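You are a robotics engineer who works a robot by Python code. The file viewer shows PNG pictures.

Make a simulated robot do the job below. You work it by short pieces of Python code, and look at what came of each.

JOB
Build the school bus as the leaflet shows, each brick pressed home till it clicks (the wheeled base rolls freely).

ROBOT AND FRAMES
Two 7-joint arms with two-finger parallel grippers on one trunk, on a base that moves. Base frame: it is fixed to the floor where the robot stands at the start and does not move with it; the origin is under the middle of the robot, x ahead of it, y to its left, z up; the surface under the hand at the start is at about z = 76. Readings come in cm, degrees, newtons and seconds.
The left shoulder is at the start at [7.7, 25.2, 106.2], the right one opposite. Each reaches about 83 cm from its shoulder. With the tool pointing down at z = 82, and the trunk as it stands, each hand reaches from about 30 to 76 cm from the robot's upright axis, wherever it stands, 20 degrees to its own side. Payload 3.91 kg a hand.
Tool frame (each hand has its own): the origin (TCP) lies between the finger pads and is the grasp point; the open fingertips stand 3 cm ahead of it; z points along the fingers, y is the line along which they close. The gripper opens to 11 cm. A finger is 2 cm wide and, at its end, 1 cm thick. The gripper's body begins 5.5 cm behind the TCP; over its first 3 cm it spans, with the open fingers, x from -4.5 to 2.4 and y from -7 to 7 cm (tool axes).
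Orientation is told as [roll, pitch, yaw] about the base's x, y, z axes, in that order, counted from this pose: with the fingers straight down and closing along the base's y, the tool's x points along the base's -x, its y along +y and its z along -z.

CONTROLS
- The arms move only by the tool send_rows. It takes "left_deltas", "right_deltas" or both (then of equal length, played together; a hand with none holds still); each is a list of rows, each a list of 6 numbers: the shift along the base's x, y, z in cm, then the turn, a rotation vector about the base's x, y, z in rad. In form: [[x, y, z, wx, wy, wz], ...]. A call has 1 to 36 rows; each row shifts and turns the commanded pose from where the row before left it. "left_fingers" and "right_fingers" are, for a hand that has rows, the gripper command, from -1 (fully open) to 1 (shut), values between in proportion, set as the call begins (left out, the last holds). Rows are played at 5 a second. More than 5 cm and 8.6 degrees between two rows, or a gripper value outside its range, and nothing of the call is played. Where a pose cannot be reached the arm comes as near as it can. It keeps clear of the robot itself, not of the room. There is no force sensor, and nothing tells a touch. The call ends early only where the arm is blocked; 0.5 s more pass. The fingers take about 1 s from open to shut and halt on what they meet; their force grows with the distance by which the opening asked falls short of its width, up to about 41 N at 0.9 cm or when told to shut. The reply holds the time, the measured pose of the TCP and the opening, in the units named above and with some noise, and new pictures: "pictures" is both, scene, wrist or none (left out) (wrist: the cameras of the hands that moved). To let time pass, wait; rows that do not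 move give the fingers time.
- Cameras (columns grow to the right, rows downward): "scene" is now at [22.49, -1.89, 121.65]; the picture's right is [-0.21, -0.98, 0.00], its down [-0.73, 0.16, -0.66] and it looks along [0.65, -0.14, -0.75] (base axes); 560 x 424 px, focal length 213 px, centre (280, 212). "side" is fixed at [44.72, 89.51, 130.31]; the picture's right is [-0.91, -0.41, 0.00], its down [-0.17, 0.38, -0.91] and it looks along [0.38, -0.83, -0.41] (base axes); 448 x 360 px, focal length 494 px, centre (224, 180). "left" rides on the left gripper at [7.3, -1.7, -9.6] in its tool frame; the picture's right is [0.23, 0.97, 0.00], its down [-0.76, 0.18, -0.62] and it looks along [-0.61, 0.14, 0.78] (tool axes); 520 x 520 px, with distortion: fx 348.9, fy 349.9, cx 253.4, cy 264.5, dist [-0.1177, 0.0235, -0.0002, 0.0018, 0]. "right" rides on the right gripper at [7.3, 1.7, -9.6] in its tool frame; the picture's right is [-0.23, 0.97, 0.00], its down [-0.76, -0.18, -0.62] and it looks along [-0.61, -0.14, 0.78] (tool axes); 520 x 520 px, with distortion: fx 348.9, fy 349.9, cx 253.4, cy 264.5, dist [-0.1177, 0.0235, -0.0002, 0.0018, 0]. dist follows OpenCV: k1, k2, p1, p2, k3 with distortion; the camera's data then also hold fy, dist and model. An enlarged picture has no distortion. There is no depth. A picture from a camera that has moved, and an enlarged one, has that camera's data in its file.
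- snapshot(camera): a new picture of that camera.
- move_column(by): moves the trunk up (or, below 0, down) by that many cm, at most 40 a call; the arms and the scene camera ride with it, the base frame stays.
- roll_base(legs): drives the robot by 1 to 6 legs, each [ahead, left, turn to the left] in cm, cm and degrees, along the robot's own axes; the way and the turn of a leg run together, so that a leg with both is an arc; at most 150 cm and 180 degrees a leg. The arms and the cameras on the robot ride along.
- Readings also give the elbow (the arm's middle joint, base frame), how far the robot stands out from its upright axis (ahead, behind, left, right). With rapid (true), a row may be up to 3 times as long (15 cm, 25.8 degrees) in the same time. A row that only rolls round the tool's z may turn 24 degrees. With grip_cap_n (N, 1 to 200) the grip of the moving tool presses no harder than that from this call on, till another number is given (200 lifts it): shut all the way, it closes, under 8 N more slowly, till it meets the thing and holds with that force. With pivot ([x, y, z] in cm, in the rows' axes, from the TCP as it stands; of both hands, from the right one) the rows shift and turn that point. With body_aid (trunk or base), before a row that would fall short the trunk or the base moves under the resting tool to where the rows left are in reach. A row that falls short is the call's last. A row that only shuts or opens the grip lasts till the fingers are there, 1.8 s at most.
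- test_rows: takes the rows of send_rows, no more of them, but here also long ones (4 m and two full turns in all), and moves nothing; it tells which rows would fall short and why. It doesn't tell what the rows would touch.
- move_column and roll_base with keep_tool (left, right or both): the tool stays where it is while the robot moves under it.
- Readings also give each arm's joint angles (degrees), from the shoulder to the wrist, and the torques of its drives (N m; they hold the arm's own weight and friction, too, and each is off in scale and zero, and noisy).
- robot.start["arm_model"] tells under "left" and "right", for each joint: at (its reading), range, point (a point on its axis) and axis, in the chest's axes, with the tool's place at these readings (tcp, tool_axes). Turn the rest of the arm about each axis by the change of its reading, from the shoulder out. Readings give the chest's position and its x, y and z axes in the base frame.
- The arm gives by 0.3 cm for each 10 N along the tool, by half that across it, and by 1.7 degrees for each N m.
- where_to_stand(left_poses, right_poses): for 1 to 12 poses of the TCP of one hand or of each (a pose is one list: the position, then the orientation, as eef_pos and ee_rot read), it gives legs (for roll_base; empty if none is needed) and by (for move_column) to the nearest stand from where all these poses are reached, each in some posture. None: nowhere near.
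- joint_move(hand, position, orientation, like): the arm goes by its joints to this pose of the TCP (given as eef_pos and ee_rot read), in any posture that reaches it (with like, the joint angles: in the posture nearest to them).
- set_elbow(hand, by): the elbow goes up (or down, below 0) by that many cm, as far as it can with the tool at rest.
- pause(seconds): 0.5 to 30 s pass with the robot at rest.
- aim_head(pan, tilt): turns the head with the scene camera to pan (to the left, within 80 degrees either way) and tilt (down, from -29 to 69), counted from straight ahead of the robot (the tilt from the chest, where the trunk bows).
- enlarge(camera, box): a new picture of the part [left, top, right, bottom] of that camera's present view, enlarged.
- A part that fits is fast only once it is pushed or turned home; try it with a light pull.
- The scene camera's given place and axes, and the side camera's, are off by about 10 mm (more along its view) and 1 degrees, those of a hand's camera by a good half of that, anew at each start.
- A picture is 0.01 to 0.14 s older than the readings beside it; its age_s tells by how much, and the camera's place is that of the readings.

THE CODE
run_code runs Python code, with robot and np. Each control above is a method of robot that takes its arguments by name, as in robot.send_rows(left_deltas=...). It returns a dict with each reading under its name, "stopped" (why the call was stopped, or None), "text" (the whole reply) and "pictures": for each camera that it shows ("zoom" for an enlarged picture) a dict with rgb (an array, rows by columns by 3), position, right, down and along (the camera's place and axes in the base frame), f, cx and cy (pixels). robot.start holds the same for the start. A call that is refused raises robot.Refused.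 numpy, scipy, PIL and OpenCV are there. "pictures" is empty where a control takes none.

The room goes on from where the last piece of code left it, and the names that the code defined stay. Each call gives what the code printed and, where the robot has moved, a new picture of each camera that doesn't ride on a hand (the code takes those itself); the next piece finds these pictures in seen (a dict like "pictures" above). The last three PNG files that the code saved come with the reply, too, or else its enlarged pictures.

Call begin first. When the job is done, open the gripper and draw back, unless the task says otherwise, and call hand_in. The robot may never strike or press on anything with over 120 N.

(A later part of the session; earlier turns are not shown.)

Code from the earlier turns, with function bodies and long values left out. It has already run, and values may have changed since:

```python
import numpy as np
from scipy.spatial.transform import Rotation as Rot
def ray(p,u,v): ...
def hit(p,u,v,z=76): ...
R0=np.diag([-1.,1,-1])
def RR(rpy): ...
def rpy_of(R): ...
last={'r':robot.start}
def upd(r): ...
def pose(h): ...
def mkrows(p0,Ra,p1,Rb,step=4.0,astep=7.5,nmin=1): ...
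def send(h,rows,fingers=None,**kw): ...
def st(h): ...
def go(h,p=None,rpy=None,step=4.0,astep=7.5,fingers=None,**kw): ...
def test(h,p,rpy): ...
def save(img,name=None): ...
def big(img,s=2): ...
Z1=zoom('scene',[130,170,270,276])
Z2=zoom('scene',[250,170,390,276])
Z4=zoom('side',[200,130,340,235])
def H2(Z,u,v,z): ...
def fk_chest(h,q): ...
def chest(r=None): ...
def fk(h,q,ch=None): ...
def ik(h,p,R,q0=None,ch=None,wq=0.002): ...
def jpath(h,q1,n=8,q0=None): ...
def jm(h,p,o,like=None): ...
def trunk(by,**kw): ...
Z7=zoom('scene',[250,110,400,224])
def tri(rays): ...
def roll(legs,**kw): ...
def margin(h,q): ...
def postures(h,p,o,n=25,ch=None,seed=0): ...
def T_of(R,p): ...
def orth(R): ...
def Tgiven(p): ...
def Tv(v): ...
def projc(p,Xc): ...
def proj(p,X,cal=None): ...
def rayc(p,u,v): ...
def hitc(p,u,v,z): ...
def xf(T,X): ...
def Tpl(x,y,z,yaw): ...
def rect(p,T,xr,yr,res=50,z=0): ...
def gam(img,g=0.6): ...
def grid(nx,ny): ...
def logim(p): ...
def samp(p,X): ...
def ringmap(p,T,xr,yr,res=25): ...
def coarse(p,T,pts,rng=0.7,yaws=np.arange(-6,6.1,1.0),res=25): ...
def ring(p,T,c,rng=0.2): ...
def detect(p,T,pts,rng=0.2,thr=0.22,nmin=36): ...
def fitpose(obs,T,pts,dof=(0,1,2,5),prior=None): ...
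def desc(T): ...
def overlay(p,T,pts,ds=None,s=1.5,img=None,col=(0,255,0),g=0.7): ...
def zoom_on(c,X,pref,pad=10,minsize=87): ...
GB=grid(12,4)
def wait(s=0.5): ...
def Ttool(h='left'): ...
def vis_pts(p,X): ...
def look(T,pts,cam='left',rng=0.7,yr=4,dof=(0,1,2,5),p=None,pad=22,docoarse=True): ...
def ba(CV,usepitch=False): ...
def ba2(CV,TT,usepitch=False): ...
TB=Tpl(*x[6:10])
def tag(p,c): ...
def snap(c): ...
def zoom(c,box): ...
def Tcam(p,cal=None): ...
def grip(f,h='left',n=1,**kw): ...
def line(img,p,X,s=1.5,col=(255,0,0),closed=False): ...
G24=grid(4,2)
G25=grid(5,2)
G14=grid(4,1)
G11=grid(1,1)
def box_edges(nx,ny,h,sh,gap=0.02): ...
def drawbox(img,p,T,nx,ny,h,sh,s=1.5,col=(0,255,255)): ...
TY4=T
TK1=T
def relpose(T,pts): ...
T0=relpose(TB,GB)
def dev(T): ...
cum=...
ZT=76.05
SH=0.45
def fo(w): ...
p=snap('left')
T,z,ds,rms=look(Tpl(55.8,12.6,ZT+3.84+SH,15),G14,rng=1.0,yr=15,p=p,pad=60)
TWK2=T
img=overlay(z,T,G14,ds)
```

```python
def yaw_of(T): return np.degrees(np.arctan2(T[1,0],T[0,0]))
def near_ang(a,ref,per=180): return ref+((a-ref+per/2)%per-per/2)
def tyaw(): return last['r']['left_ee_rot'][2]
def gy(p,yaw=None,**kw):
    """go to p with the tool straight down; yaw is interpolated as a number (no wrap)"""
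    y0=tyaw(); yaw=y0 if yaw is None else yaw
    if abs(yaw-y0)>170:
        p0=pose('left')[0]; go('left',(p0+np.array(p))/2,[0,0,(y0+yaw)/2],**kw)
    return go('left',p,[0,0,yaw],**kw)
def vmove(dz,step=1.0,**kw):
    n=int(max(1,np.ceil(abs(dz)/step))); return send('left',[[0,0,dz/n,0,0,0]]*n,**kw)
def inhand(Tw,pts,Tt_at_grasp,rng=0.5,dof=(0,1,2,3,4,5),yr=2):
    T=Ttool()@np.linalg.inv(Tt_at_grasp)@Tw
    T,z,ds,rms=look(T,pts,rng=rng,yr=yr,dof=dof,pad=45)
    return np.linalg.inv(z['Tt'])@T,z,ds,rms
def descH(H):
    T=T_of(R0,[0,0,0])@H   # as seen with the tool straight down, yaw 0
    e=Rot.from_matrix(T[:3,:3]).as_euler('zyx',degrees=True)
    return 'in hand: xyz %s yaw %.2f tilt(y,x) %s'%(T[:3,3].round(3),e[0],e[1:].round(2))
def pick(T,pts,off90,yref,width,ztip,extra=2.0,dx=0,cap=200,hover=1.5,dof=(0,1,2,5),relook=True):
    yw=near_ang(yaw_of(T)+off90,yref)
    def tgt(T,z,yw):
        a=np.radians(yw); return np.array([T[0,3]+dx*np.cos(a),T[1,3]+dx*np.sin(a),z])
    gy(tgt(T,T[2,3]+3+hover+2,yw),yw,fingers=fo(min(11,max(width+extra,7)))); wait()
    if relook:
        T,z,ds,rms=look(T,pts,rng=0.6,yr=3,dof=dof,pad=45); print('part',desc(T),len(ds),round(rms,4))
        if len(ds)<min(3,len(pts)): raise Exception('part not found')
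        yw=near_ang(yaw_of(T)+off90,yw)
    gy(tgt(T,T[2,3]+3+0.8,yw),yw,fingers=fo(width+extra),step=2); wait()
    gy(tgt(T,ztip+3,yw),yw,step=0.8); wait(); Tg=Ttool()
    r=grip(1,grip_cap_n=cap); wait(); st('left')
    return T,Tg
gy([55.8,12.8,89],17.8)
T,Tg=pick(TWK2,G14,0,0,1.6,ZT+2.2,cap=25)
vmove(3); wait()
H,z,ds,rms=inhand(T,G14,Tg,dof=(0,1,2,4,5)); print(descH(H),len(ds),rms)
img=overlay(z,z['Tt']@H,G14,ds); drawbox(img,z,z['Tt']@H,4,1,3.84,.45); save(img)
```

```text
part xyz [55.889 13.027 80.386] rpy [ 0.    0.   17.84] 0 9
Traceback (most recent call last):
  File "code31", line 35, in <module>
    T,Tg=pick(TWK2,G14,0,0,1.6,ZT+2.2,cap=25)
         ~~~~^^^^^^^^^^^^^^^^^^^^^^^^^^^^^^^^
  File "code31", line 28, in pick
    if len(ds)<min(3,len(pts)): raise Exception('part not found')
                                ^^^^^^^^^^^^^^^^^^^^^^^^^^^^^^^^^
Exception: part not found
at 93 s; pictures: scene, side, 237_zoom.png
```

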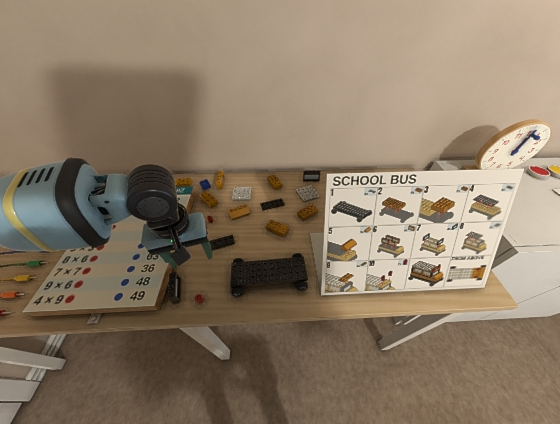

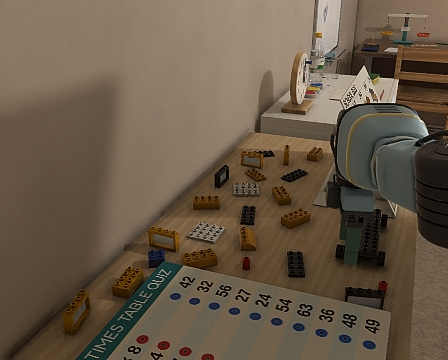

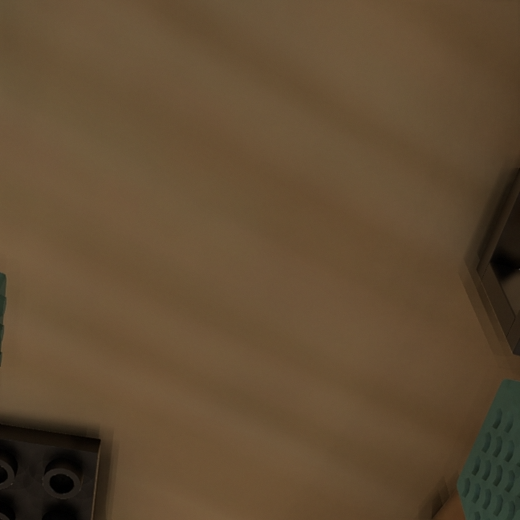

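```python
print(last['r']['text'])
p=snap('left'); save(big(p['rgb'],1.5))
z=zoom('scene',[130,200,260,320]); save(big(z['rgb'],1.5))
z=zoom('side',[290,190,448,330]); save(big(z['rgb'],1.5))
```

```text
time_s: 93.1
left_eef_pos: [56.0, 12.64, 86.91]
left_ee_rot: [0.4, -0.2, 17.8]
left_grip_width: 7.01
left_joint angles: [106.4, 46.5, -92.7, 112.7, 79.8, -83.9, 84.7]
left_joint torques: [13.8, 2.14, 4.82, 1.76, -0.17, 0.12, -0.09]
left_elbow: [41.13, 39.42, 110.06]
right_eef_pos: [10.43, -55.9, 62.85]
right_ee_rot: [0.0, 0.1, 0.1]
right_grip_width: 11.04
right_joint angles: [-55.0, 43.0, 16.5, 113.9, 38.7, -37.6, 8.1]
right_joint torques: [-8.19, 3.37, 2.34, 2.1, 0.01, -0.14, 0.08]
right_elbow: [-6.52, -56.84, 108.0]
trunk travel left (down, up): [-40.6, 10.8]
robot x, y, heading: [10.68, -7.96, 0.0]
stands out: [50.5, 28.9, 53.8, 55.9]
chest position: [14.77, -7.91, 115.09]
chest axes: [[0.8969, 0.0025, -0.4423], [-0.0027, 1.0, 0.0], [0.4423, 0.0012, 0.8969]]
head pan, tilt: [0.1, 48.1]
at 93 s; pictures: im0035.png, im0036.png, im0037.png
```

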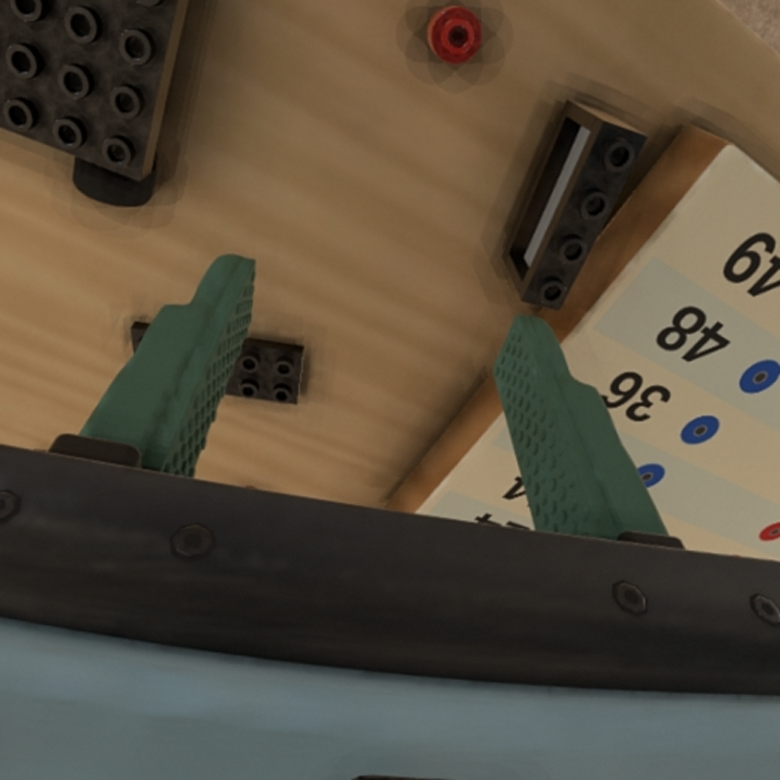

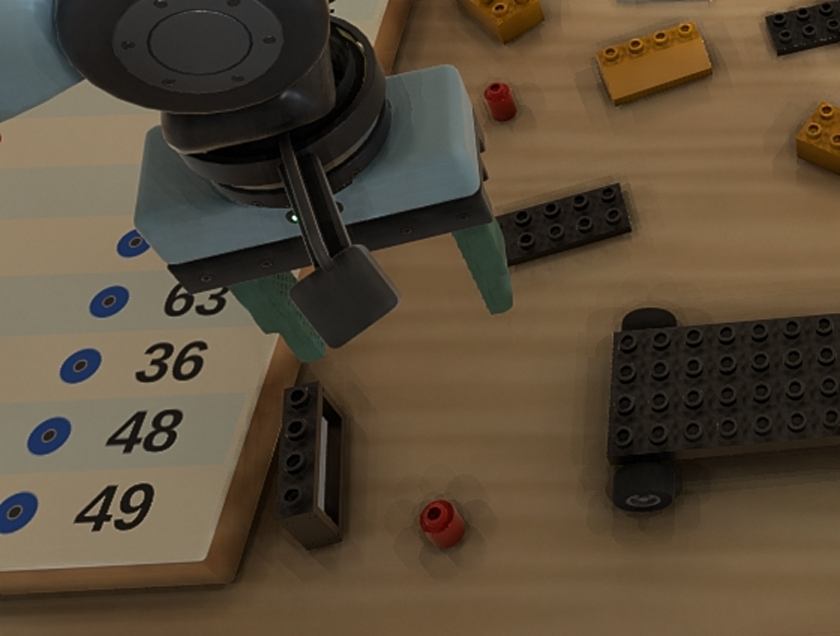

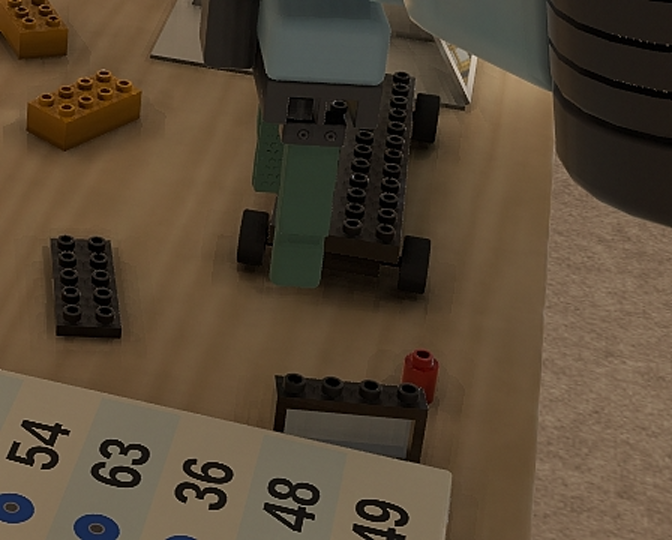

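```python
gy([55,8,89],-20); wait(); p=snap('left')
T,z,ds,rms=look(Tpl(51.5,18,ZT+3.84+SH,0),G14,rng=1.5,yr=20,p=p,pad=60); print('win',desc(T),len(ds),rms); TWK2=T
T,z,ds,rms=look(Tpl(49,11.6,ZT+1.92+SH,0),G11,rng=1.5,yr=0,p=p,pad=40,dof=(0,1)) if False else (None,)*4
gy([56,-2,90],-84,fingers=-1); wait()
T,z,ds,rms=look(TB,GB); print('base',desc(T),len(ds),rms); TB=T
save(overlay(z,T,GB,ds,s=1))
```

```text
win xyz [51.476 17.761 80.353] rpy [ 0.    0.   16.25] 4 0.0008482378710783023
base xyz [55.625 -5.3   79.659] rpy [ 0.    0.   96.21] 48 0.005289958743746355
at 98 s; pictures: scene, side, im0038.png
```

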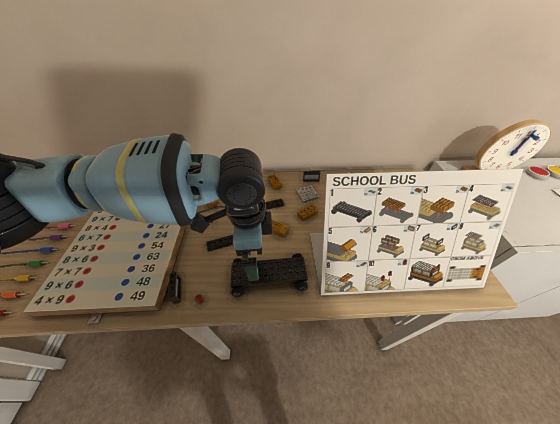

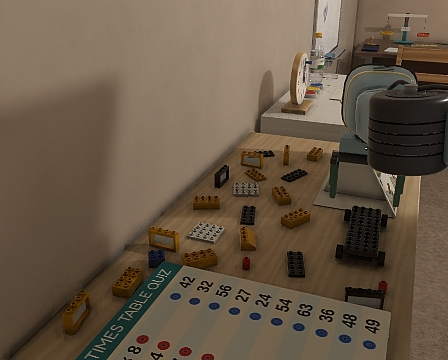

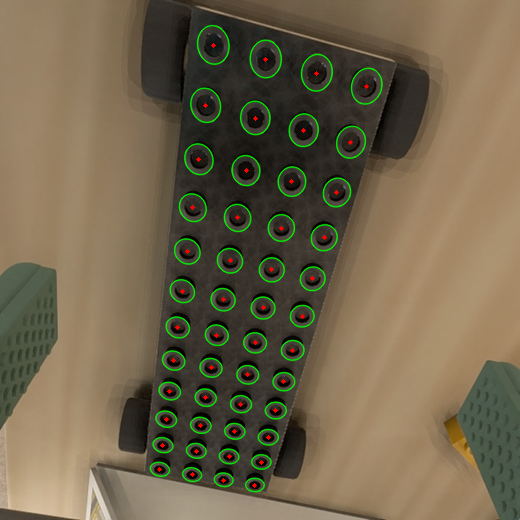

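```python
T,Tg=pick(TB,GB,0,-90,6.4,77.8,cap=30)
vmove(1.5); wait()
H,z,ds,rms=inhand(T,GB,Tg); print(descH(H),len(ds),rms)
save(overlay(z,z['Tt']@H,GB,ds,s=1))
```

```text
part xyz [55.596 -5.255 79.676] rpy [ 0.    0.   96.21] 43 0.0045
left [55.65, -5.2, 80.87] [-0.1, -0.2, -83.6] w 6.28 q [103.2, 16.6, -98.9, 95.4, 76.3, -78.6, -2.6] t 104.4
in hand: xyz [-0.011 -0.01  -1.237] yaw 179.93 tilt(y,x) [0.25 0.05] 35 0.0029064298444551285
at 106 s; pictures: scene, side, im0039.png
```

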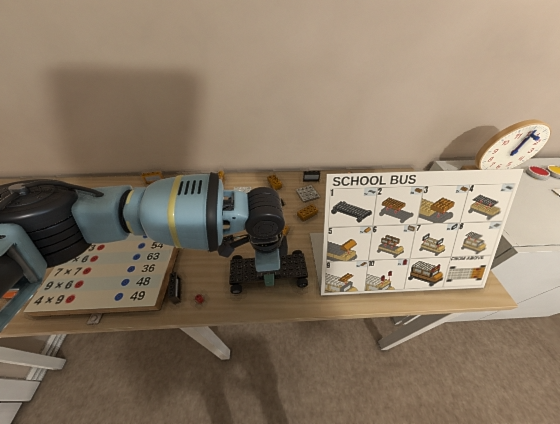

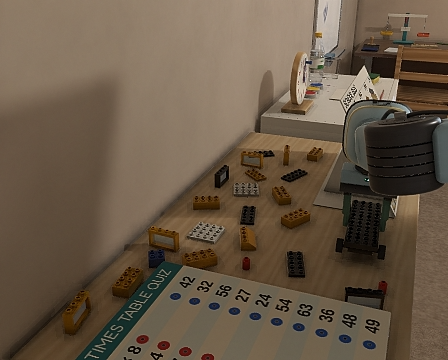

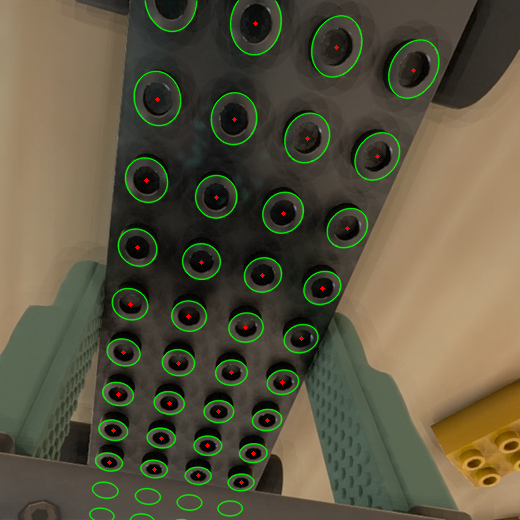

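```python
gy([57.2,-3,82.3],-90,step=1.5); gy([57.2,2.5,82.3],-90,step=1.5); wait()
gy([57.2,2.5,80.85],-90,step=.5); wait(); st('left')
grip(fo(8.5)); vmove(8,step=2); wait()
T,z,ds,rms=look(Tpl(57.2,2.5,79.66,90),GB); print('base',desc(T),len(ds),rms); TB=T
save(overlay(z,T,GB,ds,s=1))
```

```text
left [57.28, 2.37, 81.03] [-0.1, -0.3, -90.2] w 6.28 q [104.0, 27.8, -99.5, 99.8, 76.7, -76.9, -16.1] t 109.9
base xyz [57.26   2.405 79.538] rpy [ 0.    0.   89.73] 43 0.0032266731805168877
at 112 s; pictures: scene, side, im0040.png
```

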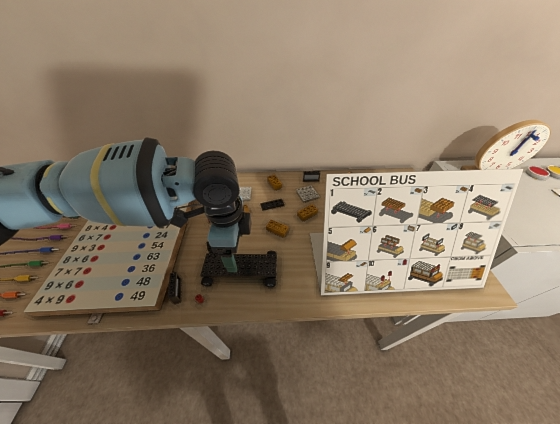

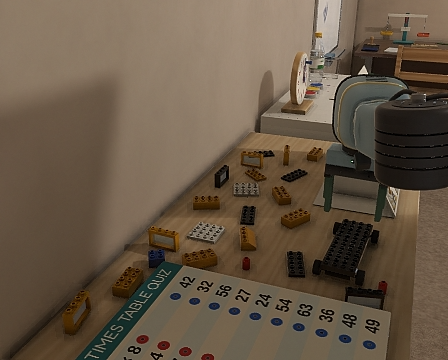

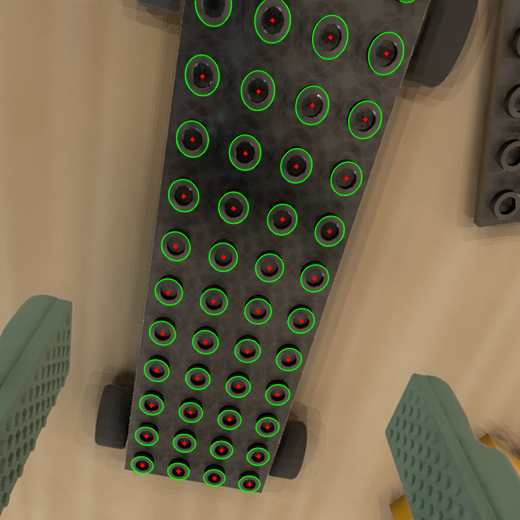

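```python
KIND={'brick':(4,2,1.92),'p25':(5,2,.64),'p44':(4,4,.64),'p24':(4,2,.64),'win':(4,1,3.84),'red':(1,1,1.92),'slope':(4,2,1.92),'base':(12,4,1.0)}
def studs(kind):
    nx,ny,h=KIND[kind]
    if kind=='slope': return grid(4,1)+[0,0.8,0]   # slope face looks to local -y
    return grid(nx,ny)
def pbox(kind,T):
    nx,ny,h=KIND[kind]; return (T@Tpl(0,0,-SH-h/2,0),np.array([nx*.8,ny*.8,h/2]))
def finger_boxes(Tt,w):
    B=[]
    for s in(1,-1):
        B.append((Tt@Tpl(0,s*(w/2+.5),1.6,0),np.array([1.05,.55,1.45]))); B.append((Tt@Tpl(0,s*(w/2+.75),-3,0),np.array([1.1,.8,3.4])))
    B.append((Tt@Tpl(0,0,-8,0),np.array([2.3,7,2.5]))); return B
def blocked(o,X,boxes):
    out=np.zeros(len(X),bool)
    for T,hs in boxes:
        Ti=np.linalg.inv(T); a=xf(Ti,o); b=xf(Ti,X); d=b-a; d[np.abs(d)<1e-9]=1e-9
        t1=(-hs-a)/d;t2=(hs-a)/d; lo=np.minimum(t1,t2).max(1); hi=np.maximum(t1,t2).min(1)
        out|=(lo<hi)&(hi>0)&(lo<0.999)
    return out
def visible(p,T,pts,boxes,r=0.4):
    o=Tcam(p)[:3,3]; ok=vis_pts(p,xf(T,pts)) if p['cam']=='left' else np.ones(len(pts),bool)
    for d in[(0,0),(r,0),(-r,0),(0,r),(0,-r)]: ok&=~blocked(o,xf(T,pts+[d[0],d[1],0.01]),boxes)
    return ok
PLACED=[]   # (name, kind, pose in the bus frame)
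def bus_pts(): return np.vstack([GB]+[xf(L,studs(k)) for n,k,L in PLACED])
def bus_boxes(TB): return [pbox(k,TB@L) for n,k,L in PLACED]
def gw(): return last['r']['left_grip_width']
def look2(p,T,pts,boxes,rng=0.5,yr=2,dof=(0,1,2,5),pad=25,prior=None,docoarse=True,near=None,nmax=24):
    ok=visible(p,T,pts,boxes+finger_boxes(p['Tt'],gw())); P=pts[ok]
    if near is not None and len(P)>nmax: P=P[np.argsort(np.linalg.norm(xf(T,P)-near,axis=1))[:nmax]]
    if len(P)==0: return T,p,[],9,P
    z=zoom_on('left',xf(T,P),p,pad=pad)
    if docoarse:
        lv=np.round(P[:,2],1); vals,cn=np.unique(lv,return_counts=True); zl=P[lv==vals[cn.argmax()]]
        c=zl.mean(0); Tc,sc=coarse(z,T@Tpl(*c,0),zl-c,rng,np.arange(-yr,yr+.1,1.0)); T=Tc@Tpl(*-c,0)
    ds=detect(z,T,P)
    if len(ds)<1 or (2*len(ds)<len(dof) and prior is None): return T,z,ds,9,P
    T,rms=fitpose([(z,ds)],T,P,dof,prior); ds=detect(z,T,P,rng=0.1)
    if len(ds)<1: return T,z,ds,9,P
    T,rms=fitpose([(z,ds)],T,P,dof,prior)
    return T,z,ds,rms,P
HELD={}
def see_held(p=None,rng=0.3,dof=(0,1,2,3,4,5),prior=(.003,.003,.003,.03,.03,.003),docoarse=True):
    p=p or snap('left'); k=HELD['kind']
    T,z,ds,rms,P=look2(p,p['Tt']@HELD['H'],studs(k),[],rng=rng,dof=dof,pad=45,prior=prior,docoarse=docoarse)
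    if rms<1: HELD['H']=np.linalg.inv(p['Tt'])@T
    return T,z,ds,rms,P
def see_bus(p=None,near=None,rng=0.6,dof=(0,1,2,5),extra=[],docoarse=True,yr=2):
    global TB
    p=p or snap('left'); B=bus_boxes(TB)+list(extra)
    if HELD:
        Tb,hs=pbox(HELD['kind'],p['Tt']@HELD['H']); B.append((Tb@Tpl(0,0,.2,0),hs+[.05,.05,.25]))
    T,z,ds,rms,P=look2(p,TB,bus_pts(),B,rng=rng,dof=dof,near=near,docoarse=docoarse,yr=yr)
    if rms<1 and len(dof)==4: TB=T
    return T,z,ds,rms,P
def hold(kind,T,Tg): HELD.clear(); HELD.update(kind=kind,H=np.linalg.inv(Tg)@T)
def show(z,T,kind,ds=None,s=1.2,P=None):
    img=overlay(z,T,studs(kind) if P is None else P,ds,s=s); drawbox(img,z,T,*KIND[kind],SH,s=s); return img
print(test('left',[70.9,-7.3,80],[0,0,-117]))
```

```text
every row is in reach
at 112 s; pictures: scene, side
```

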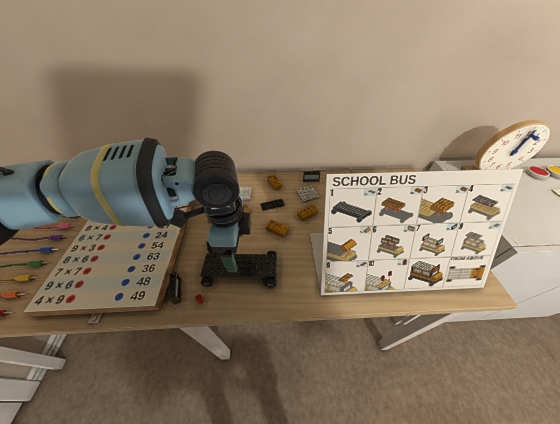

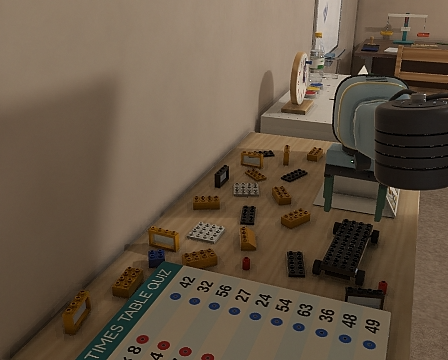

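```python
def rel_move(Tdes_tool,step=1.0,Tcur=None,**kw):
    Tcur=Ttool() if Tcur is None else Tcur
    return send('left',mkrows(Tcur[:3,3],Tcur[:3,:3],Tdes_tool[:3,3],Tdes_tool[:3,:3],step),**kw)
def pick(kind,T,across,yref,depth,extra=2.0,dx=0,cap=200,width=None,lift=3.0,dy=0,zsafe=None):
    """across=True: fingers close across the part's short side; depth: fingertip below the part's top face"""
    HELD.clear(); pts=studs(kind); nx,ny,h=KIND[kind]; off=0 if across else 90
    width=width or (ny if across else nx)*1.6
    yw=near_ang(yaw_of(T)+off,yref)
    def tgt(T,z,yw):
        a=np.radians(yw); return np.array([T[0,3]+dx*np.cos(a)-dy*np.sin(a),T[1,3]+dx*np.sin(a)+dy*np.cos(a),z])
    gy(tgt(T,T[2,3]+6.5,yw),yw,fingers=fo(min(11,max(width+extra,7)))); wait()
    dof=(0,1,2,5) if len(pts)>1 else (0,1)
    T,z,ds,rms,P=look2(snap('left'),T,pts,[],rng=0.7,yr=4,dof=dof,pad=45); print('part',desc(T),len(ds),'/',len(P),round(rms,4))
    if len(ds)<max(1,len(P)-1) or rms>0.02: save(show(z,T,kind,ds)); raise Exception('part not found')
    if len(pts)>1: yw=near_ang(yaw_of(T)+off,yw)
    gy(tgt(T,T[2,3]+3+0.6,yw),yw,fingers=fo(width+extra),step=1.5); wait()
    T2,z,ds,rms,P=look2(snap('left'),T,pts,[],rng=0.4,yr=1,dof=dof,pad=45); print('part',desc(T2),len(ds),'/',len(P),round(rms,4))
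    if len(ds)<max(1,len(P)-1) or rms>0.02 or np.linalg.norm(T2[:3,3]-T[:3,3])>.5: save(show(z,T2,kind,ds)); raise Exception('part not found')
    T=T2
    if len(pts)>1: yw=near_ang(yaw_of(T)+off,yw)
    Tg=T_of(RR([0,0,yw]),tgt(T,T[2,3]-SH-depth+3,yw)); rel_move(Tg,0.7)
    grip(1,grip_cap_n=cap); wait(); hold(kind,T,Tg)
    vmove(lift); wait()
    T,z,ds,rms,P=see_held(dof=(0,1,2,3,4,5) if len(pts)>1 else (0,1)); print(descH(HELD['H']),len(ds),'/',len(P),round(rms,4),'w',gw())
    return show(z,T,kind,ds,s=1)
gy([66,-4,88],-117)
save(pick('brick',TY4,True,-90,1.25))
```

```text
part xyz [70.873 -7.161 78.369] rpy [ 0.    0.   63.18] 8 / 8 0.0013
part xyz [71.018 -7.164 78.424] rpy [ 0.    0.   63.18] 8 / 8 0.0035
in hand: xyz [-0.03  -0.008 -1.374] yaw -179.71 tilt(y,x) [-0.24  0.15] 8 / 8 0.0023 w 3.04
at 120 s; pictures: scene, side, im0041.png
```

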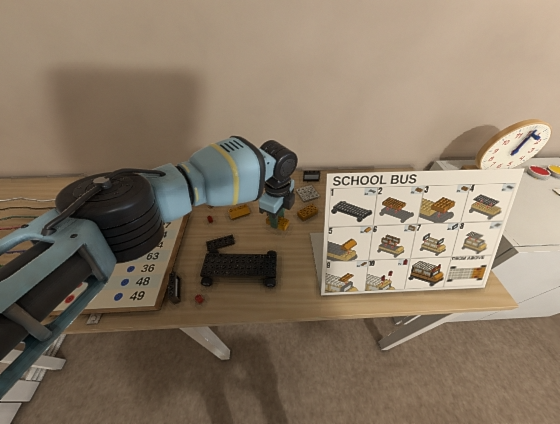

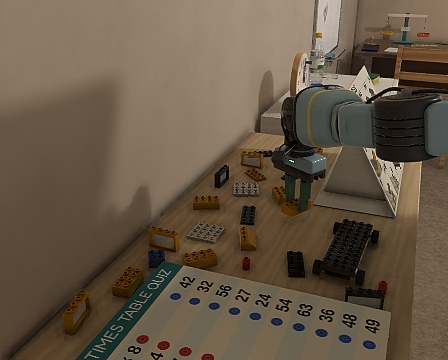

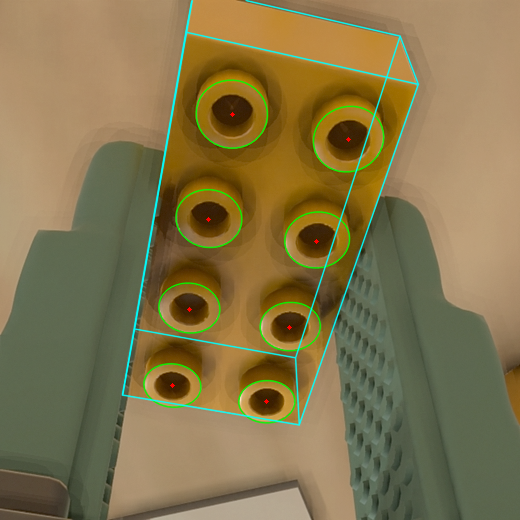

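```python
def flipL(L):
    """choose L or L turned by 180 deg, whichever matches the held part"""
    Th=Ttool()@HELD['H']
    if HELD['kind']=='red': return L@Tpl(0,0,0,yaw_of(np.linalg.inv(TB@L)@Th))
    return L if (TB@L)[:3,0]@Th[:3,0]>0 else L@Tpl(0,0,0,180)
def err(L,pr=True,coarse_=True,tag=''):
    p=snap('left'); red=HELD['kind']=='red'
    Th,zh,dh,rh,Ph=see_held(p,docoarse=coarse_,dof=(0,1) if red else (0,1,2,3,4,5))
    T,zb,db,rb,Pb=see_bus(p,near=(TB@L)[:3,3],docoarse=coarse_)
    L=flipL(L); E=np.linalg.inv(TB)@Th; d=E[:3,3]-L[:3,3]; w=np.degrees(Rot.from_matrix(E[:3,:3]@L[:3,:3].T).as_rotvec())
    if pr: print(tag,'d',d.round(3),'rot',w.round(2),'| n',len(dh),len(db),'/',len(Pb),'rms',round(rh,3),round(rb,3),'| bus',TB[:3,3].round(2),round(yaw_of(TB),2),'| Hz',HELD['H'][2,3].round(3))
    LASTV.update(zh=zh,dh=dh,Th=Th,zb=zb,db=db,Pb=Pb,L=L)
    return d,w,(rh<0.03 and rb<0.03 and len(db)>=3)
LASTV={}
def above(L,gap,yaw,step=3):
    L=L if (TB@L)[:3,0]@(RR([0,0,yaw])@HELD['H'][:3,0])>0 else L@Tpl(0,0,0,180)
    Tt=TB@Tpl(0,0,gap,0)@L@np.linalg.inv(HELD['H'])
    yw=near_ang(rpy_of(Tt[:3,:3])[2],yaw,360) if HELD['kind']!='red' else yaw
    gy(Tt[:3,3],yw,step=step); wait()
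def align(L,gap,n=5,tol=0.045,atol=0.3,step=0.6):
    for i in range(n):
        d,w,ok=err(L)
        if not ok: raise Exception('bad view')
        if np.abs(d[:2]).max()<tol and abs(d[2]-gap)<0.08 and abs(w[2])<atol and np.abs(w[:2]).max()<0.45: return True
        if i==n-1: break
        Tt=TB@Tpl(0,0,gap,0)@LASTV['L']@np.linalg.inv(HELD['H']); Tc=Ttool()
        dp=Tt[:3,3]-Tc[:3,3]; dw=Rot.from_matrix(Tt[:3,:3]@Tc[:3,:3].T).as_rotvec()
        dw=np.where(np.abs(dw)<np.radians([.35,.35,atol]),0,dw); k=1 if i==0 else 0.7
        if i>0: dp=np.where(np.abs(dp)<0.025,0,dp)
        m=int(max(1,np.ceil(np.linalg.norm(dp)/step))); send('left',[list(map(float,k*np.r_[dp,dw]/m))]*m); wait()
    return False
LA0=Tpl(-6.4,-1.6,1.92,0)
gy([68,-5,87],-100)
above(LA0,3,-90); print(align(LA0,0.8))
save(overlay(LASTV['zb'],TB,LASTV['Pb'],LASTV['db'],s=1.2))
```

```text
d [-0.112  0.069  2.834] rot [-0.19  0.42 -0.41] | n 8 15 / 16 rms 0.002 0.004 | bus [57.42  2.4  79.65] 89.67 | Hz 1.375
 d [0.149 0.127 0.751] rot [ 0.04 -0.13  0.12] | n 8 14 / 15 rms 0.001 0.002 | bus [57.3   2.38 79.74] 89.85 | Hz 1.38
 d [0.048 0.126 0.746] rot [ 0.07 -0.11  0.13] | n 8 14 / 14 rms 0.002 0.003 | bus [57.23  2.44 79.76] 89.84 | Hz 1.379
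 d [ 0.001 -0.013  0.828] rot [-0.14 -0.11  0.12] | n 8 14 / 14 rms 0.002 0.003 | bus [57.2   2.37 79.75] 89.84 | Hz 1.375
True
at 127 s; pictures: scene, side, im0042.png
```

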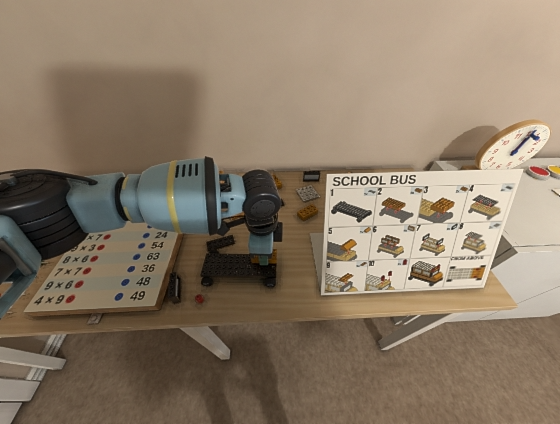

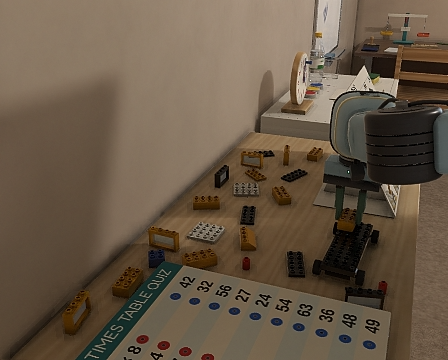

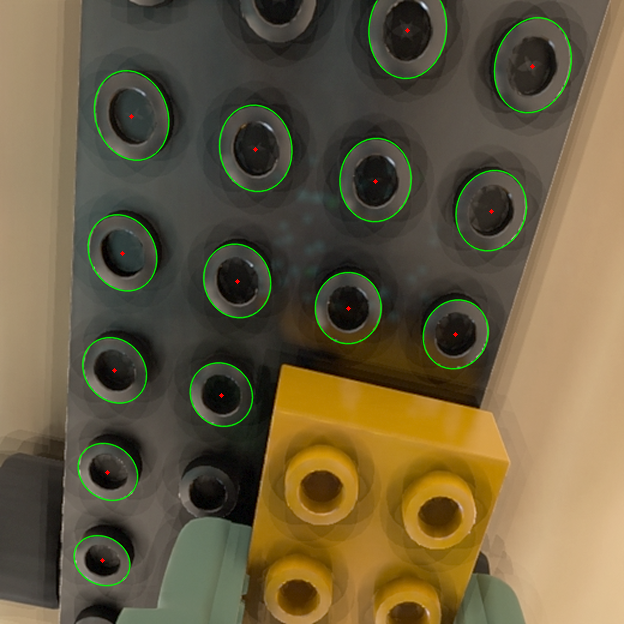

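```python
def tq(): return np.array(last['r']['left_joint torques'])
def Fz(t0):
    p,R,pts,axs=fk('left',last['r']['left_joint angles']); J=np.cross(axs,p-pts)/100
    return np.linalg.lstsq(J[:4],-(tq()-t0)[:4],rcond=None)[0]
t0=tq(); cmd=0.83
for i in range(6):
    vmove(-0.2); wait(); cmd-=0.2
    d,w,ok=err(LA0,coarse_=False,tag='cmd %.2f'%cmd); print('     F',Fz(t0).round(0),'z',last['r']['left_eef_pos'][2])
save(overlay(LASTV['zb'],TB,LASTV['Pb'],LASTV['db'],s=1.2))
```

```text
cmd 0.63 d [-0.002 -0.015  0.619] rot [ 0.09 -0.11  0.11] | n 8 14 / 14 rms 0.002 0.004 | bus [57.27  2.31 79.75] 89.83 | Hz 1.378
     F [-0.  1.  1.] z 83.67
cmd 0.43 d [-0.005 -0.007  0.423] rot [-0.02 -0.14  0.11] | n 8 14 / 14 rms 0.002 0.004 | bus [57.27  2.48 79.69] 89.84 | Hz 1.372
     F [ 1.  1. -0.] z 83.4
cmd 0.23 d [-0.003 -0.001  0.368] rot [-0.22  0.08  0.04] | n 8 13 / 14 rms 0.003 0.003 | bus [57.1   2.27 79.77] 89.81 | Hz 1.374
     F [-1.  1.  3.] z 83.43
cmd 0.03 d [-0.001  0.003  0.348] rot [-0.36  0.09  0.06] | n 8 13 / 14 rms 0.002 0.003 | bus [57.11  2.23 79.77] 89.79 | Hz 1.372
     F [-1.  1.  5.] z 83.41
cmd -0.17 d [-0.002 -0.007  0.322] rot [-0.12  0.17  0.03] | n 8 13 / 13 rms 0.002 0.003 | bus [57.27  2.07 79.71] 89.8 | Hz 1.379
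     F [-2.  0.  8.] z 83.33
cmd -0.37 d [ 0.001 -0.008  0.324] rot [-0.13  0.15  0.04] | n 8 13 / 14 rms 0.002 0.003 | bus [57.27  2.19 79.62] 89.79 | Hz 1.373
     F [-1. -1.  9.] z 83.24
at 133 s; pictures: scene, side, im0043.png
```

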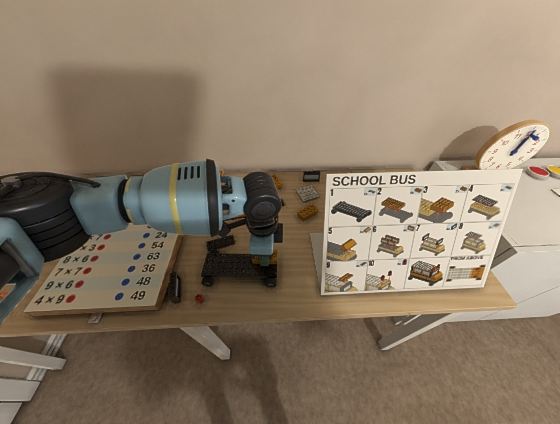

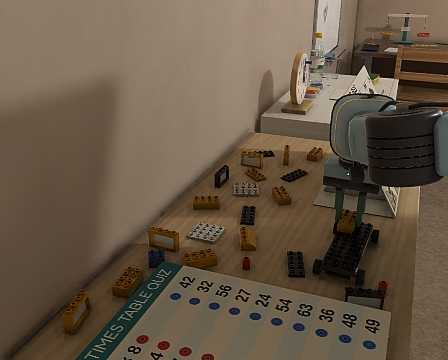

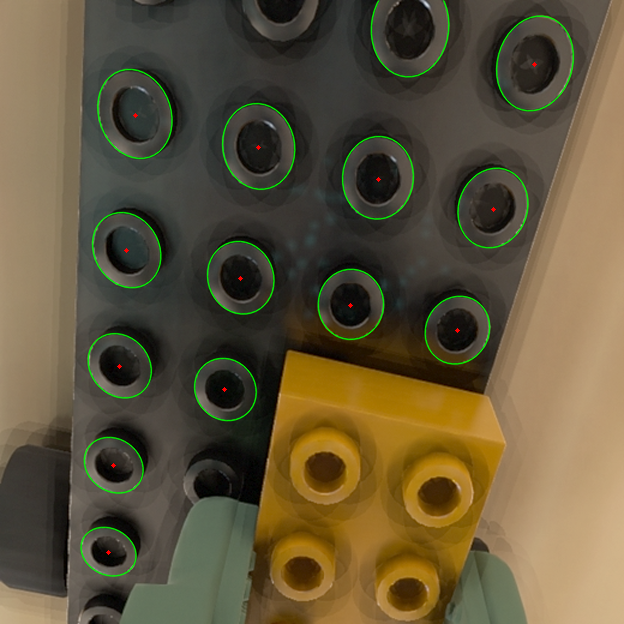

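```python
for i in range(6):
    vmove(-0.25); wait(); cmd-=0.25
    d,w,ok=err(LA0,coarse_=False,tag='cmd %.2f'%cmd); print('     F',Fz(t0).round(0),'z',last['r']['left_eef_pos'],last['r']['chest position'])
    if d[2]<0.05: break
save(overlay(LASTV['zb'],TB,LASTV['Pb'],LASTV['db'],s=1.2))
```

```text
cmd -0.62 d [-0.001 -0.005  0.299] rot [-0.17  0.17  0.03] | n 8 13 / 14 rms 0.002 0.004 | bus [57.3   2.15 79.66] 89.69 | Hz 1.379
     F [-3.  1. 15.] z [58.88, -4.29, 83.26] [14.62, -7.89, 115.23]
cmd -0.87 d [ 0.003 -0.002  0.268] rot [-0.33  0.14  0.03] | n 8 13 / 14 rms 0.001 0.004 | bus [57.3   2.15 79.67] 89.69 | Hz 1.371
     F [-3. -0. 18.] z [58.88, -4.29, 83.23] [14.45, -7.88, 115.32]
cmd -1.12 d [ 0.006 -0.006  0.004] rot [-0.2   0.45  0.01] | n 8 13 / 14 rms 0.002 0.004 | bus [57.3   2.14 79.63] 89.79 | Hz 1.379
     F [-3. -0. 17.] z [58.89, -4.28, 82.93] [14.45, -7.87, 115.32]
at 136 s; pictures: scene, side, im0044.png
```

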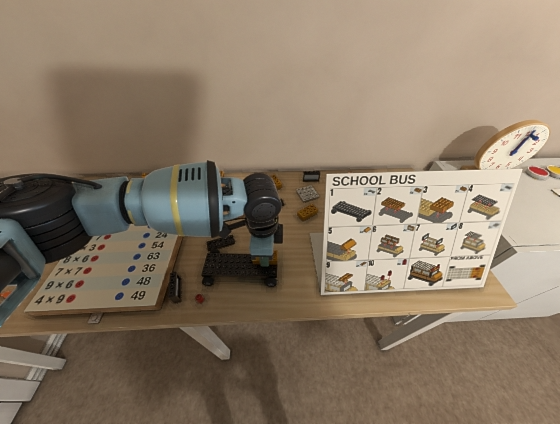

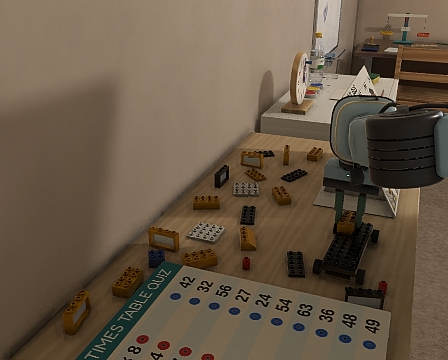

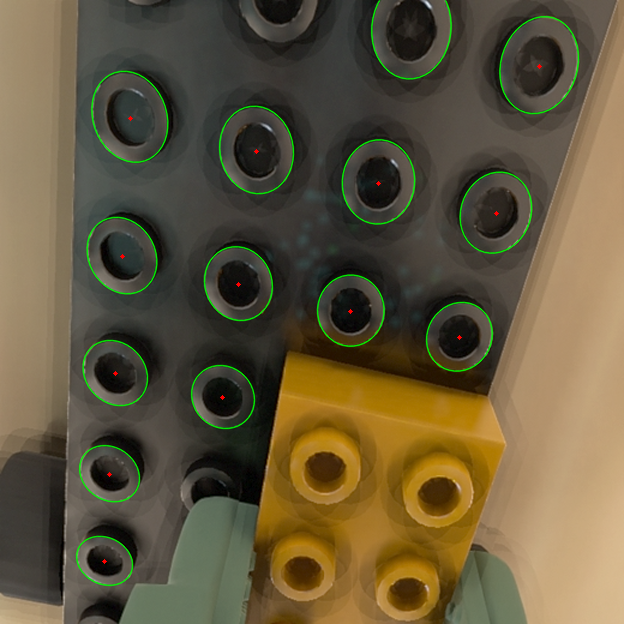

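```python
vmove(1.1); wait(); d,w,ok=err(LA0,coarse_=False)
grip(fo(4.2)); HELD.clear(); PLACED.append(('A0','brick',LA0)); vmove(7,step=2)
gy([62,4,92],-60,fingers=fo(8))
r=roll([[15,0,0]],keep_tool='left'); print(r['text'])
```

```text
d [-0.003 -0.008 -0.012] rot [-0.09  0.11 -0.01] | n 8 13 / 15 rms 0.002 0.007 | bus [57.33  2.37 79.67] 89.89 | Hz 1.38
robot [25.2, -7.69, 0.2] chest [29.56, -7.81, 115.08]
time_s: 144.2
left_eef_pos: [61.92, 3.79, 92.15]
left_ee_rot: [0.0, 0.1, -60.1]
left_grip_width: 8.03
left_joint angles: [113.9, 36.1, -93.4, 127.9, 85.6, -87.4, 31.7]
left_joint torques: [12.89, 1.17, 4.85, 0.96, -0.12, 0.14, -0.14]
left_elbow: [60.1, 34.66, 112.65]
right_eef_pos: [25.35, -55.88, 62.94]
right_ee_rot: [0.0, 0.1, 0.1]
right_grip_width: 11.04
right_joint angles: [-55.0, 43.0, 16.5, 113.9, 38.8, -37.6, 8.1]
right_joint torques: [-7.54, 2.98, 2.53, 2.35, 0.05, -0.08, -0.09]
right_elbow: [8.53, -56.34, 107.82]
trunk travel left (down, up): [-40.5, 10.9]
robot x, y, heading: [25.2, -7.69, 0.2]
stands out: [42.8, 28.9, 48.7, 55.9]
chest position: [29.56, -7.81, 115.08]
chest axes: [[0.8969, 0.0025, -0.4422], [-0.0028, 1.0, 0.0], [0.4422, 0.0012, 0.8969]]
head pan, tilt: [0.1, 48.1]
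at 144 s; pictures: scene, side, 368_zoom.png, 369_zoom.png
```

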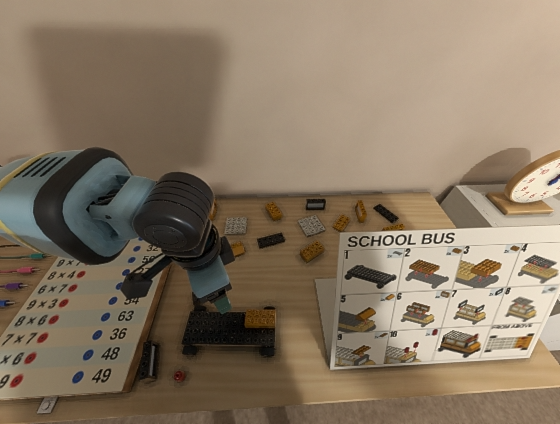

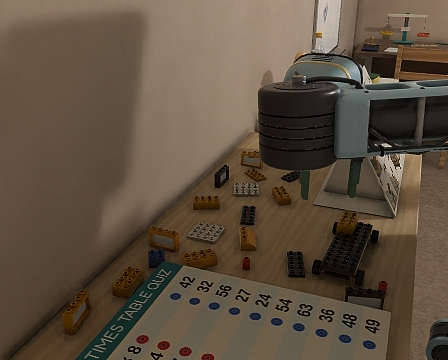

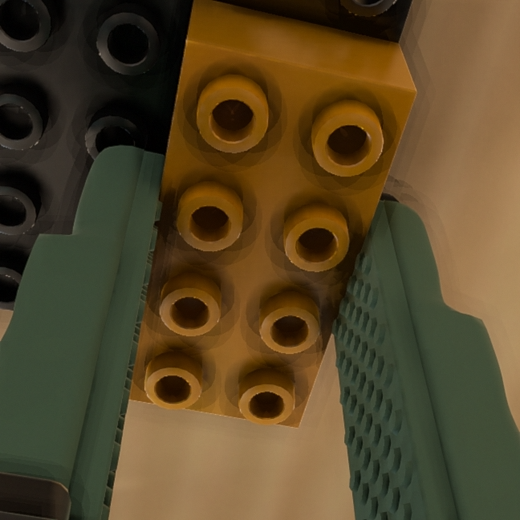

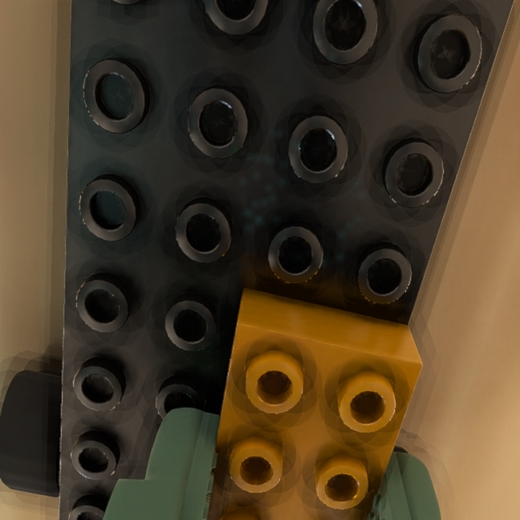

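```python
P3=snap('scene'); print(P3['position'])
Z8=zoom('scene',[290,180,430,286]); save(big(Z8['rgb']))
print('TL',tri([ray(Z2,886/2,53/2),ray(Z7,651/2,413/2),ray(P3,339.5,232.5)]))
print('BL',hit(P3,331,369.5,76.05),'BR',hit(P3,526,357,76.05),'back',hit(P3,315,279.5,76.05))
for n,uv in dict(wallL=(240,197),wallR=(428,193)).items(): print(n,hit(P3,*uv,76.05))
```

```text
[ 45.25  -7.81 130.34]
TL [ 65.57277722 -17.33917269 102.92230395]
BL [ 50.52813975 -18.27869293  76.05      ] BR [ 52.85811813 -60.04637297  76.05      ] back [ 69.90631379 -17.02765297  76.05      ]
wallL [101.36602445   7.0627083   76.05      ]
wallR [103.81002275 -62.63758674  76.05      ]
at 144 s; pictures: im0045.png
```

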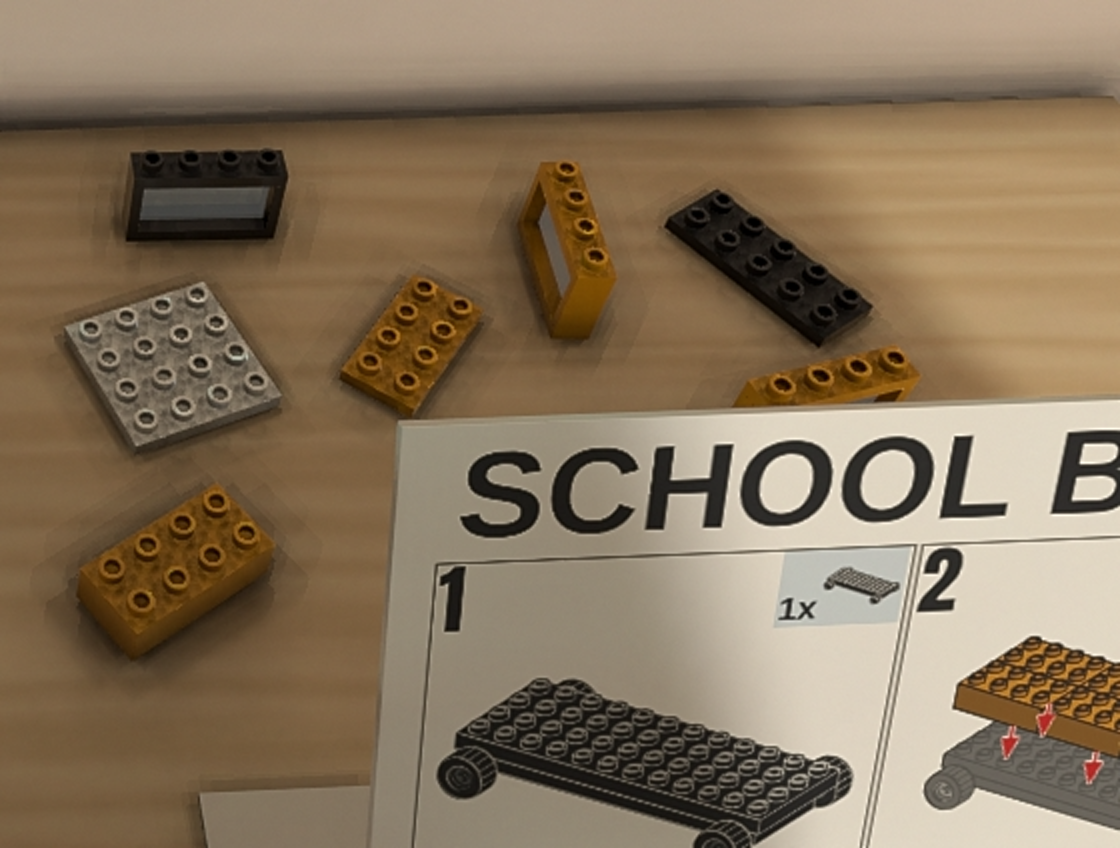

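```python
from scipy.spatial import cKDTree
def quad(a,b,c,d,n=45):
    a,b,c,d=map(np.array,(a,b,c,d)); u,v=np.meshgrid(np.linspace(0,1,n),np.linspace(0,1,n)); u=u[...,None];v=v[...,None]
    return ((a*(1-u)+b*u)*(1-v)+(d*(1-u)+c*u)*v).reshape(-1,3)
LEAF=np.vstack([quad([50.2,-18.3,76],[52.6,-60.5,76],[68,-59.5,103.3],[65.6,-17.2,103.3]),quad([70,-17.2,76],[72.4,-59.5,76],[68,-59.5,103.3],[65.6,-17.2,103.3])])
LT=cKDTree(LEAF)
def spheres(h,q,ch=None):
    p,R,pts,axs=fk(h,q,ch); S_=[]; sg=-1 if h=='left' else 1
    for s in np.linspace(0.15,1,6): S_.append((*(pts[1]+(pts[3]-pts[1])*s),5.5,0))
    for s in(-2.5,2.5): S_.append((*(pts[3]+axs[3]*s),7,1))
    for s in np.linspace(0.15,.8,6): S_.append((*(pts[3]+(pts[5]-pts[3])*s),6,2))
    for s in(-2,2): S_.append((*(pts[5]+axs[5]*s),5.2,3))
    Tt=T_of(R,p)
    for c,r_ in [([0,0,-13],4.7),([0,4.5,-8],3.3),([0,-4.5,-8],3.3),([0,0,-8],3.3),([-3.8,0,-9],2.8),([8.3,1.9*sg,-10.8],2.7)]: S_.append((*xf(Tt,c),r_,4))
    return np.array(S_)
def wallx(y): return 101.3-0.05*(y-0)
def clear(h,q,ch=None):
    S_=spheres(h,q,ch); dl=LT.query(S_[:,:3])[0]-S_[:,3]; dw=wallx(S_[:,1])-S_[:,0]-S_[:,3]
    return dl.min(),dw.min(),(S_[:,2]-S_[:,3]).min()-76,int(S_[dl.argmin(),4])
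def chk(p,o,h='left',q0=None,ch=None):
    q,e1,e2=ik(h,np.array(p,float),o,q0,ch); c=clear(h,q,ch)
    print(np.round(p,1),np.round(o if np.ndim(o)==1 else rpy_of(o)),'q',q.round(0),'err %.2f %.2f'%(e1,e2),'leaf %.1f wall %.1f table %.1f link %d'%c); return q
def seg(Z,a,b,z):
    A=hit(Z,a[0]/2,a[1]/2,z);B=hit(Z,b[0]/2,b[1]/2,z); m=(A+B)/2-[0.4,0.3,0]; return Tpl(m[0],m[1],z,np.degrees(np.arctan2(B[1]-A[1],B[0]-A[0])))
zb,zp,zw=ZT+1.92+SH,ZT+.64+SH,ZT+3.84+SH
PT={'Y5':seg(Z8,(126,583),(230,516),zb),'W2':seg(Z8,(117,373),(226,337),zp),'WK1':seg(Z8,(152,159),(268,157),zw),'YP':seg(Z8,(388,371),(442,296),zp),'WY3':seg(Z8,(596,256),(566,169),zw),'K4':seg(Z8,(836,305),(710,208),zp),'WY4':seg(Z8,(783,384),(895,357),zw),
'WY1':seg(Z1,(293,207),(402,194),zw),'Y1':seg(Z1,(531,262),(638,255),zb),'WY2':seg(Z1,(879,241),(893,188),zw),'Y2':seg(Z1,(835,390),(770,346),zb),'W1':seg(Z2,(46,341),(154,339),zp),'SL':seg(Z2,(32,456),(143,426),zb),'Y3':seg(Z2,(379,270),(328,224),zb),'K2':seg(Z2,(284,428),(421,400),zp),'K1':TK1,'WK2':TWK2}
PT['Y6']=seg(Z4,(722,172),(750,140),zb)@np.eye(4); PT['K3']=seg(Z4,(557,325),(650,282),zp)
for k in['Y6','K3']: PT[k][:3,3]+=[2.2,-2.8,0]
for k,T in PT.items(): print(k,T[:3,3].round(1),round(yaw_of(T)))
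chk([77.7,-17,79.8],[0,0,-48]);chk([77.7,-17,79.8],[0,0,-138]);chk([83.8,17,79.8],[0,0,35]);chk([55.7,-4,83],[0,0,0]);chk([55.7,-4,83],[0,0,-90]);
```

```text
Y5 [ 77.6 -17.1  78.4] -55
W2 [ 87.4 -18.   77.1] -68
WK1 [ 95.3 -19.9  80.3] -88
YP [ 88.6 -27.9  77.1] -37
WY3 [ 92.3 -34.6  80.3] 0
K4 [ 92.9 -43.6  77.1] 33
WY4 [ 84.2 -42.1  80.3] -74
WY1 [94.5 41.1 80.3] -76
Y1 [92.3 29.3 78.4] -83
WY2 [93.3 14.7 80.3] 1
Y2 [83.5 17.2 78.4] 47
W1 [87.4  6.1 77.1] -88
SL [78.5  6.  78.4] -66
Y3 [93.3 -5.8 78.4] 29
K2 [81.9 -5.3 77.1] -72
K1 [65.7  9.5 77.1] 110
WK2 [51.5 17.8 80.4] 16
Y6 [ 78.2 -47.3  78.4] -91
K3 [ 79.5 -31.5  77.1] -111
[ 77.7 -17.   79.8] [  0   0 -48] q [102. -10. -97.  54.  81. -78.  17.] err 0.00 0.00 leaf 2.7 wall 17.4 table 8.5 link 4
[ 77.7 -17.   79.8] [   0    0 -138] q [103. -10. -99.  54.  83. -77. -73.] err 0.00 0.00 leaf 3.9 wall 16.5 table 8.5 link 4
[83.8 17.  79.8] [ 0  0 35] q [102.  35. -93.  74.  82. -76.  76.] err 0.00 0.00 leaf 27.0 wall 10.1 table 8.5 link 4
[55.7 -4.  83. ] [0 0 0] q [ 95.  21. -95. 126.  67. -92. 105.] err 0.00 0.00 leaf 6.3 wall 30.9 table 11.7 link 4
[55.7 -4.  83. ] [  0   0 -90] q [ 105.   19. -104.  126.   71.  -82.   19.] err 0.00 0.00 leaf 7.6 wall 29.5 table 11.7 link 4
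at 144 s; pictures: none, as the robot has not moved
```

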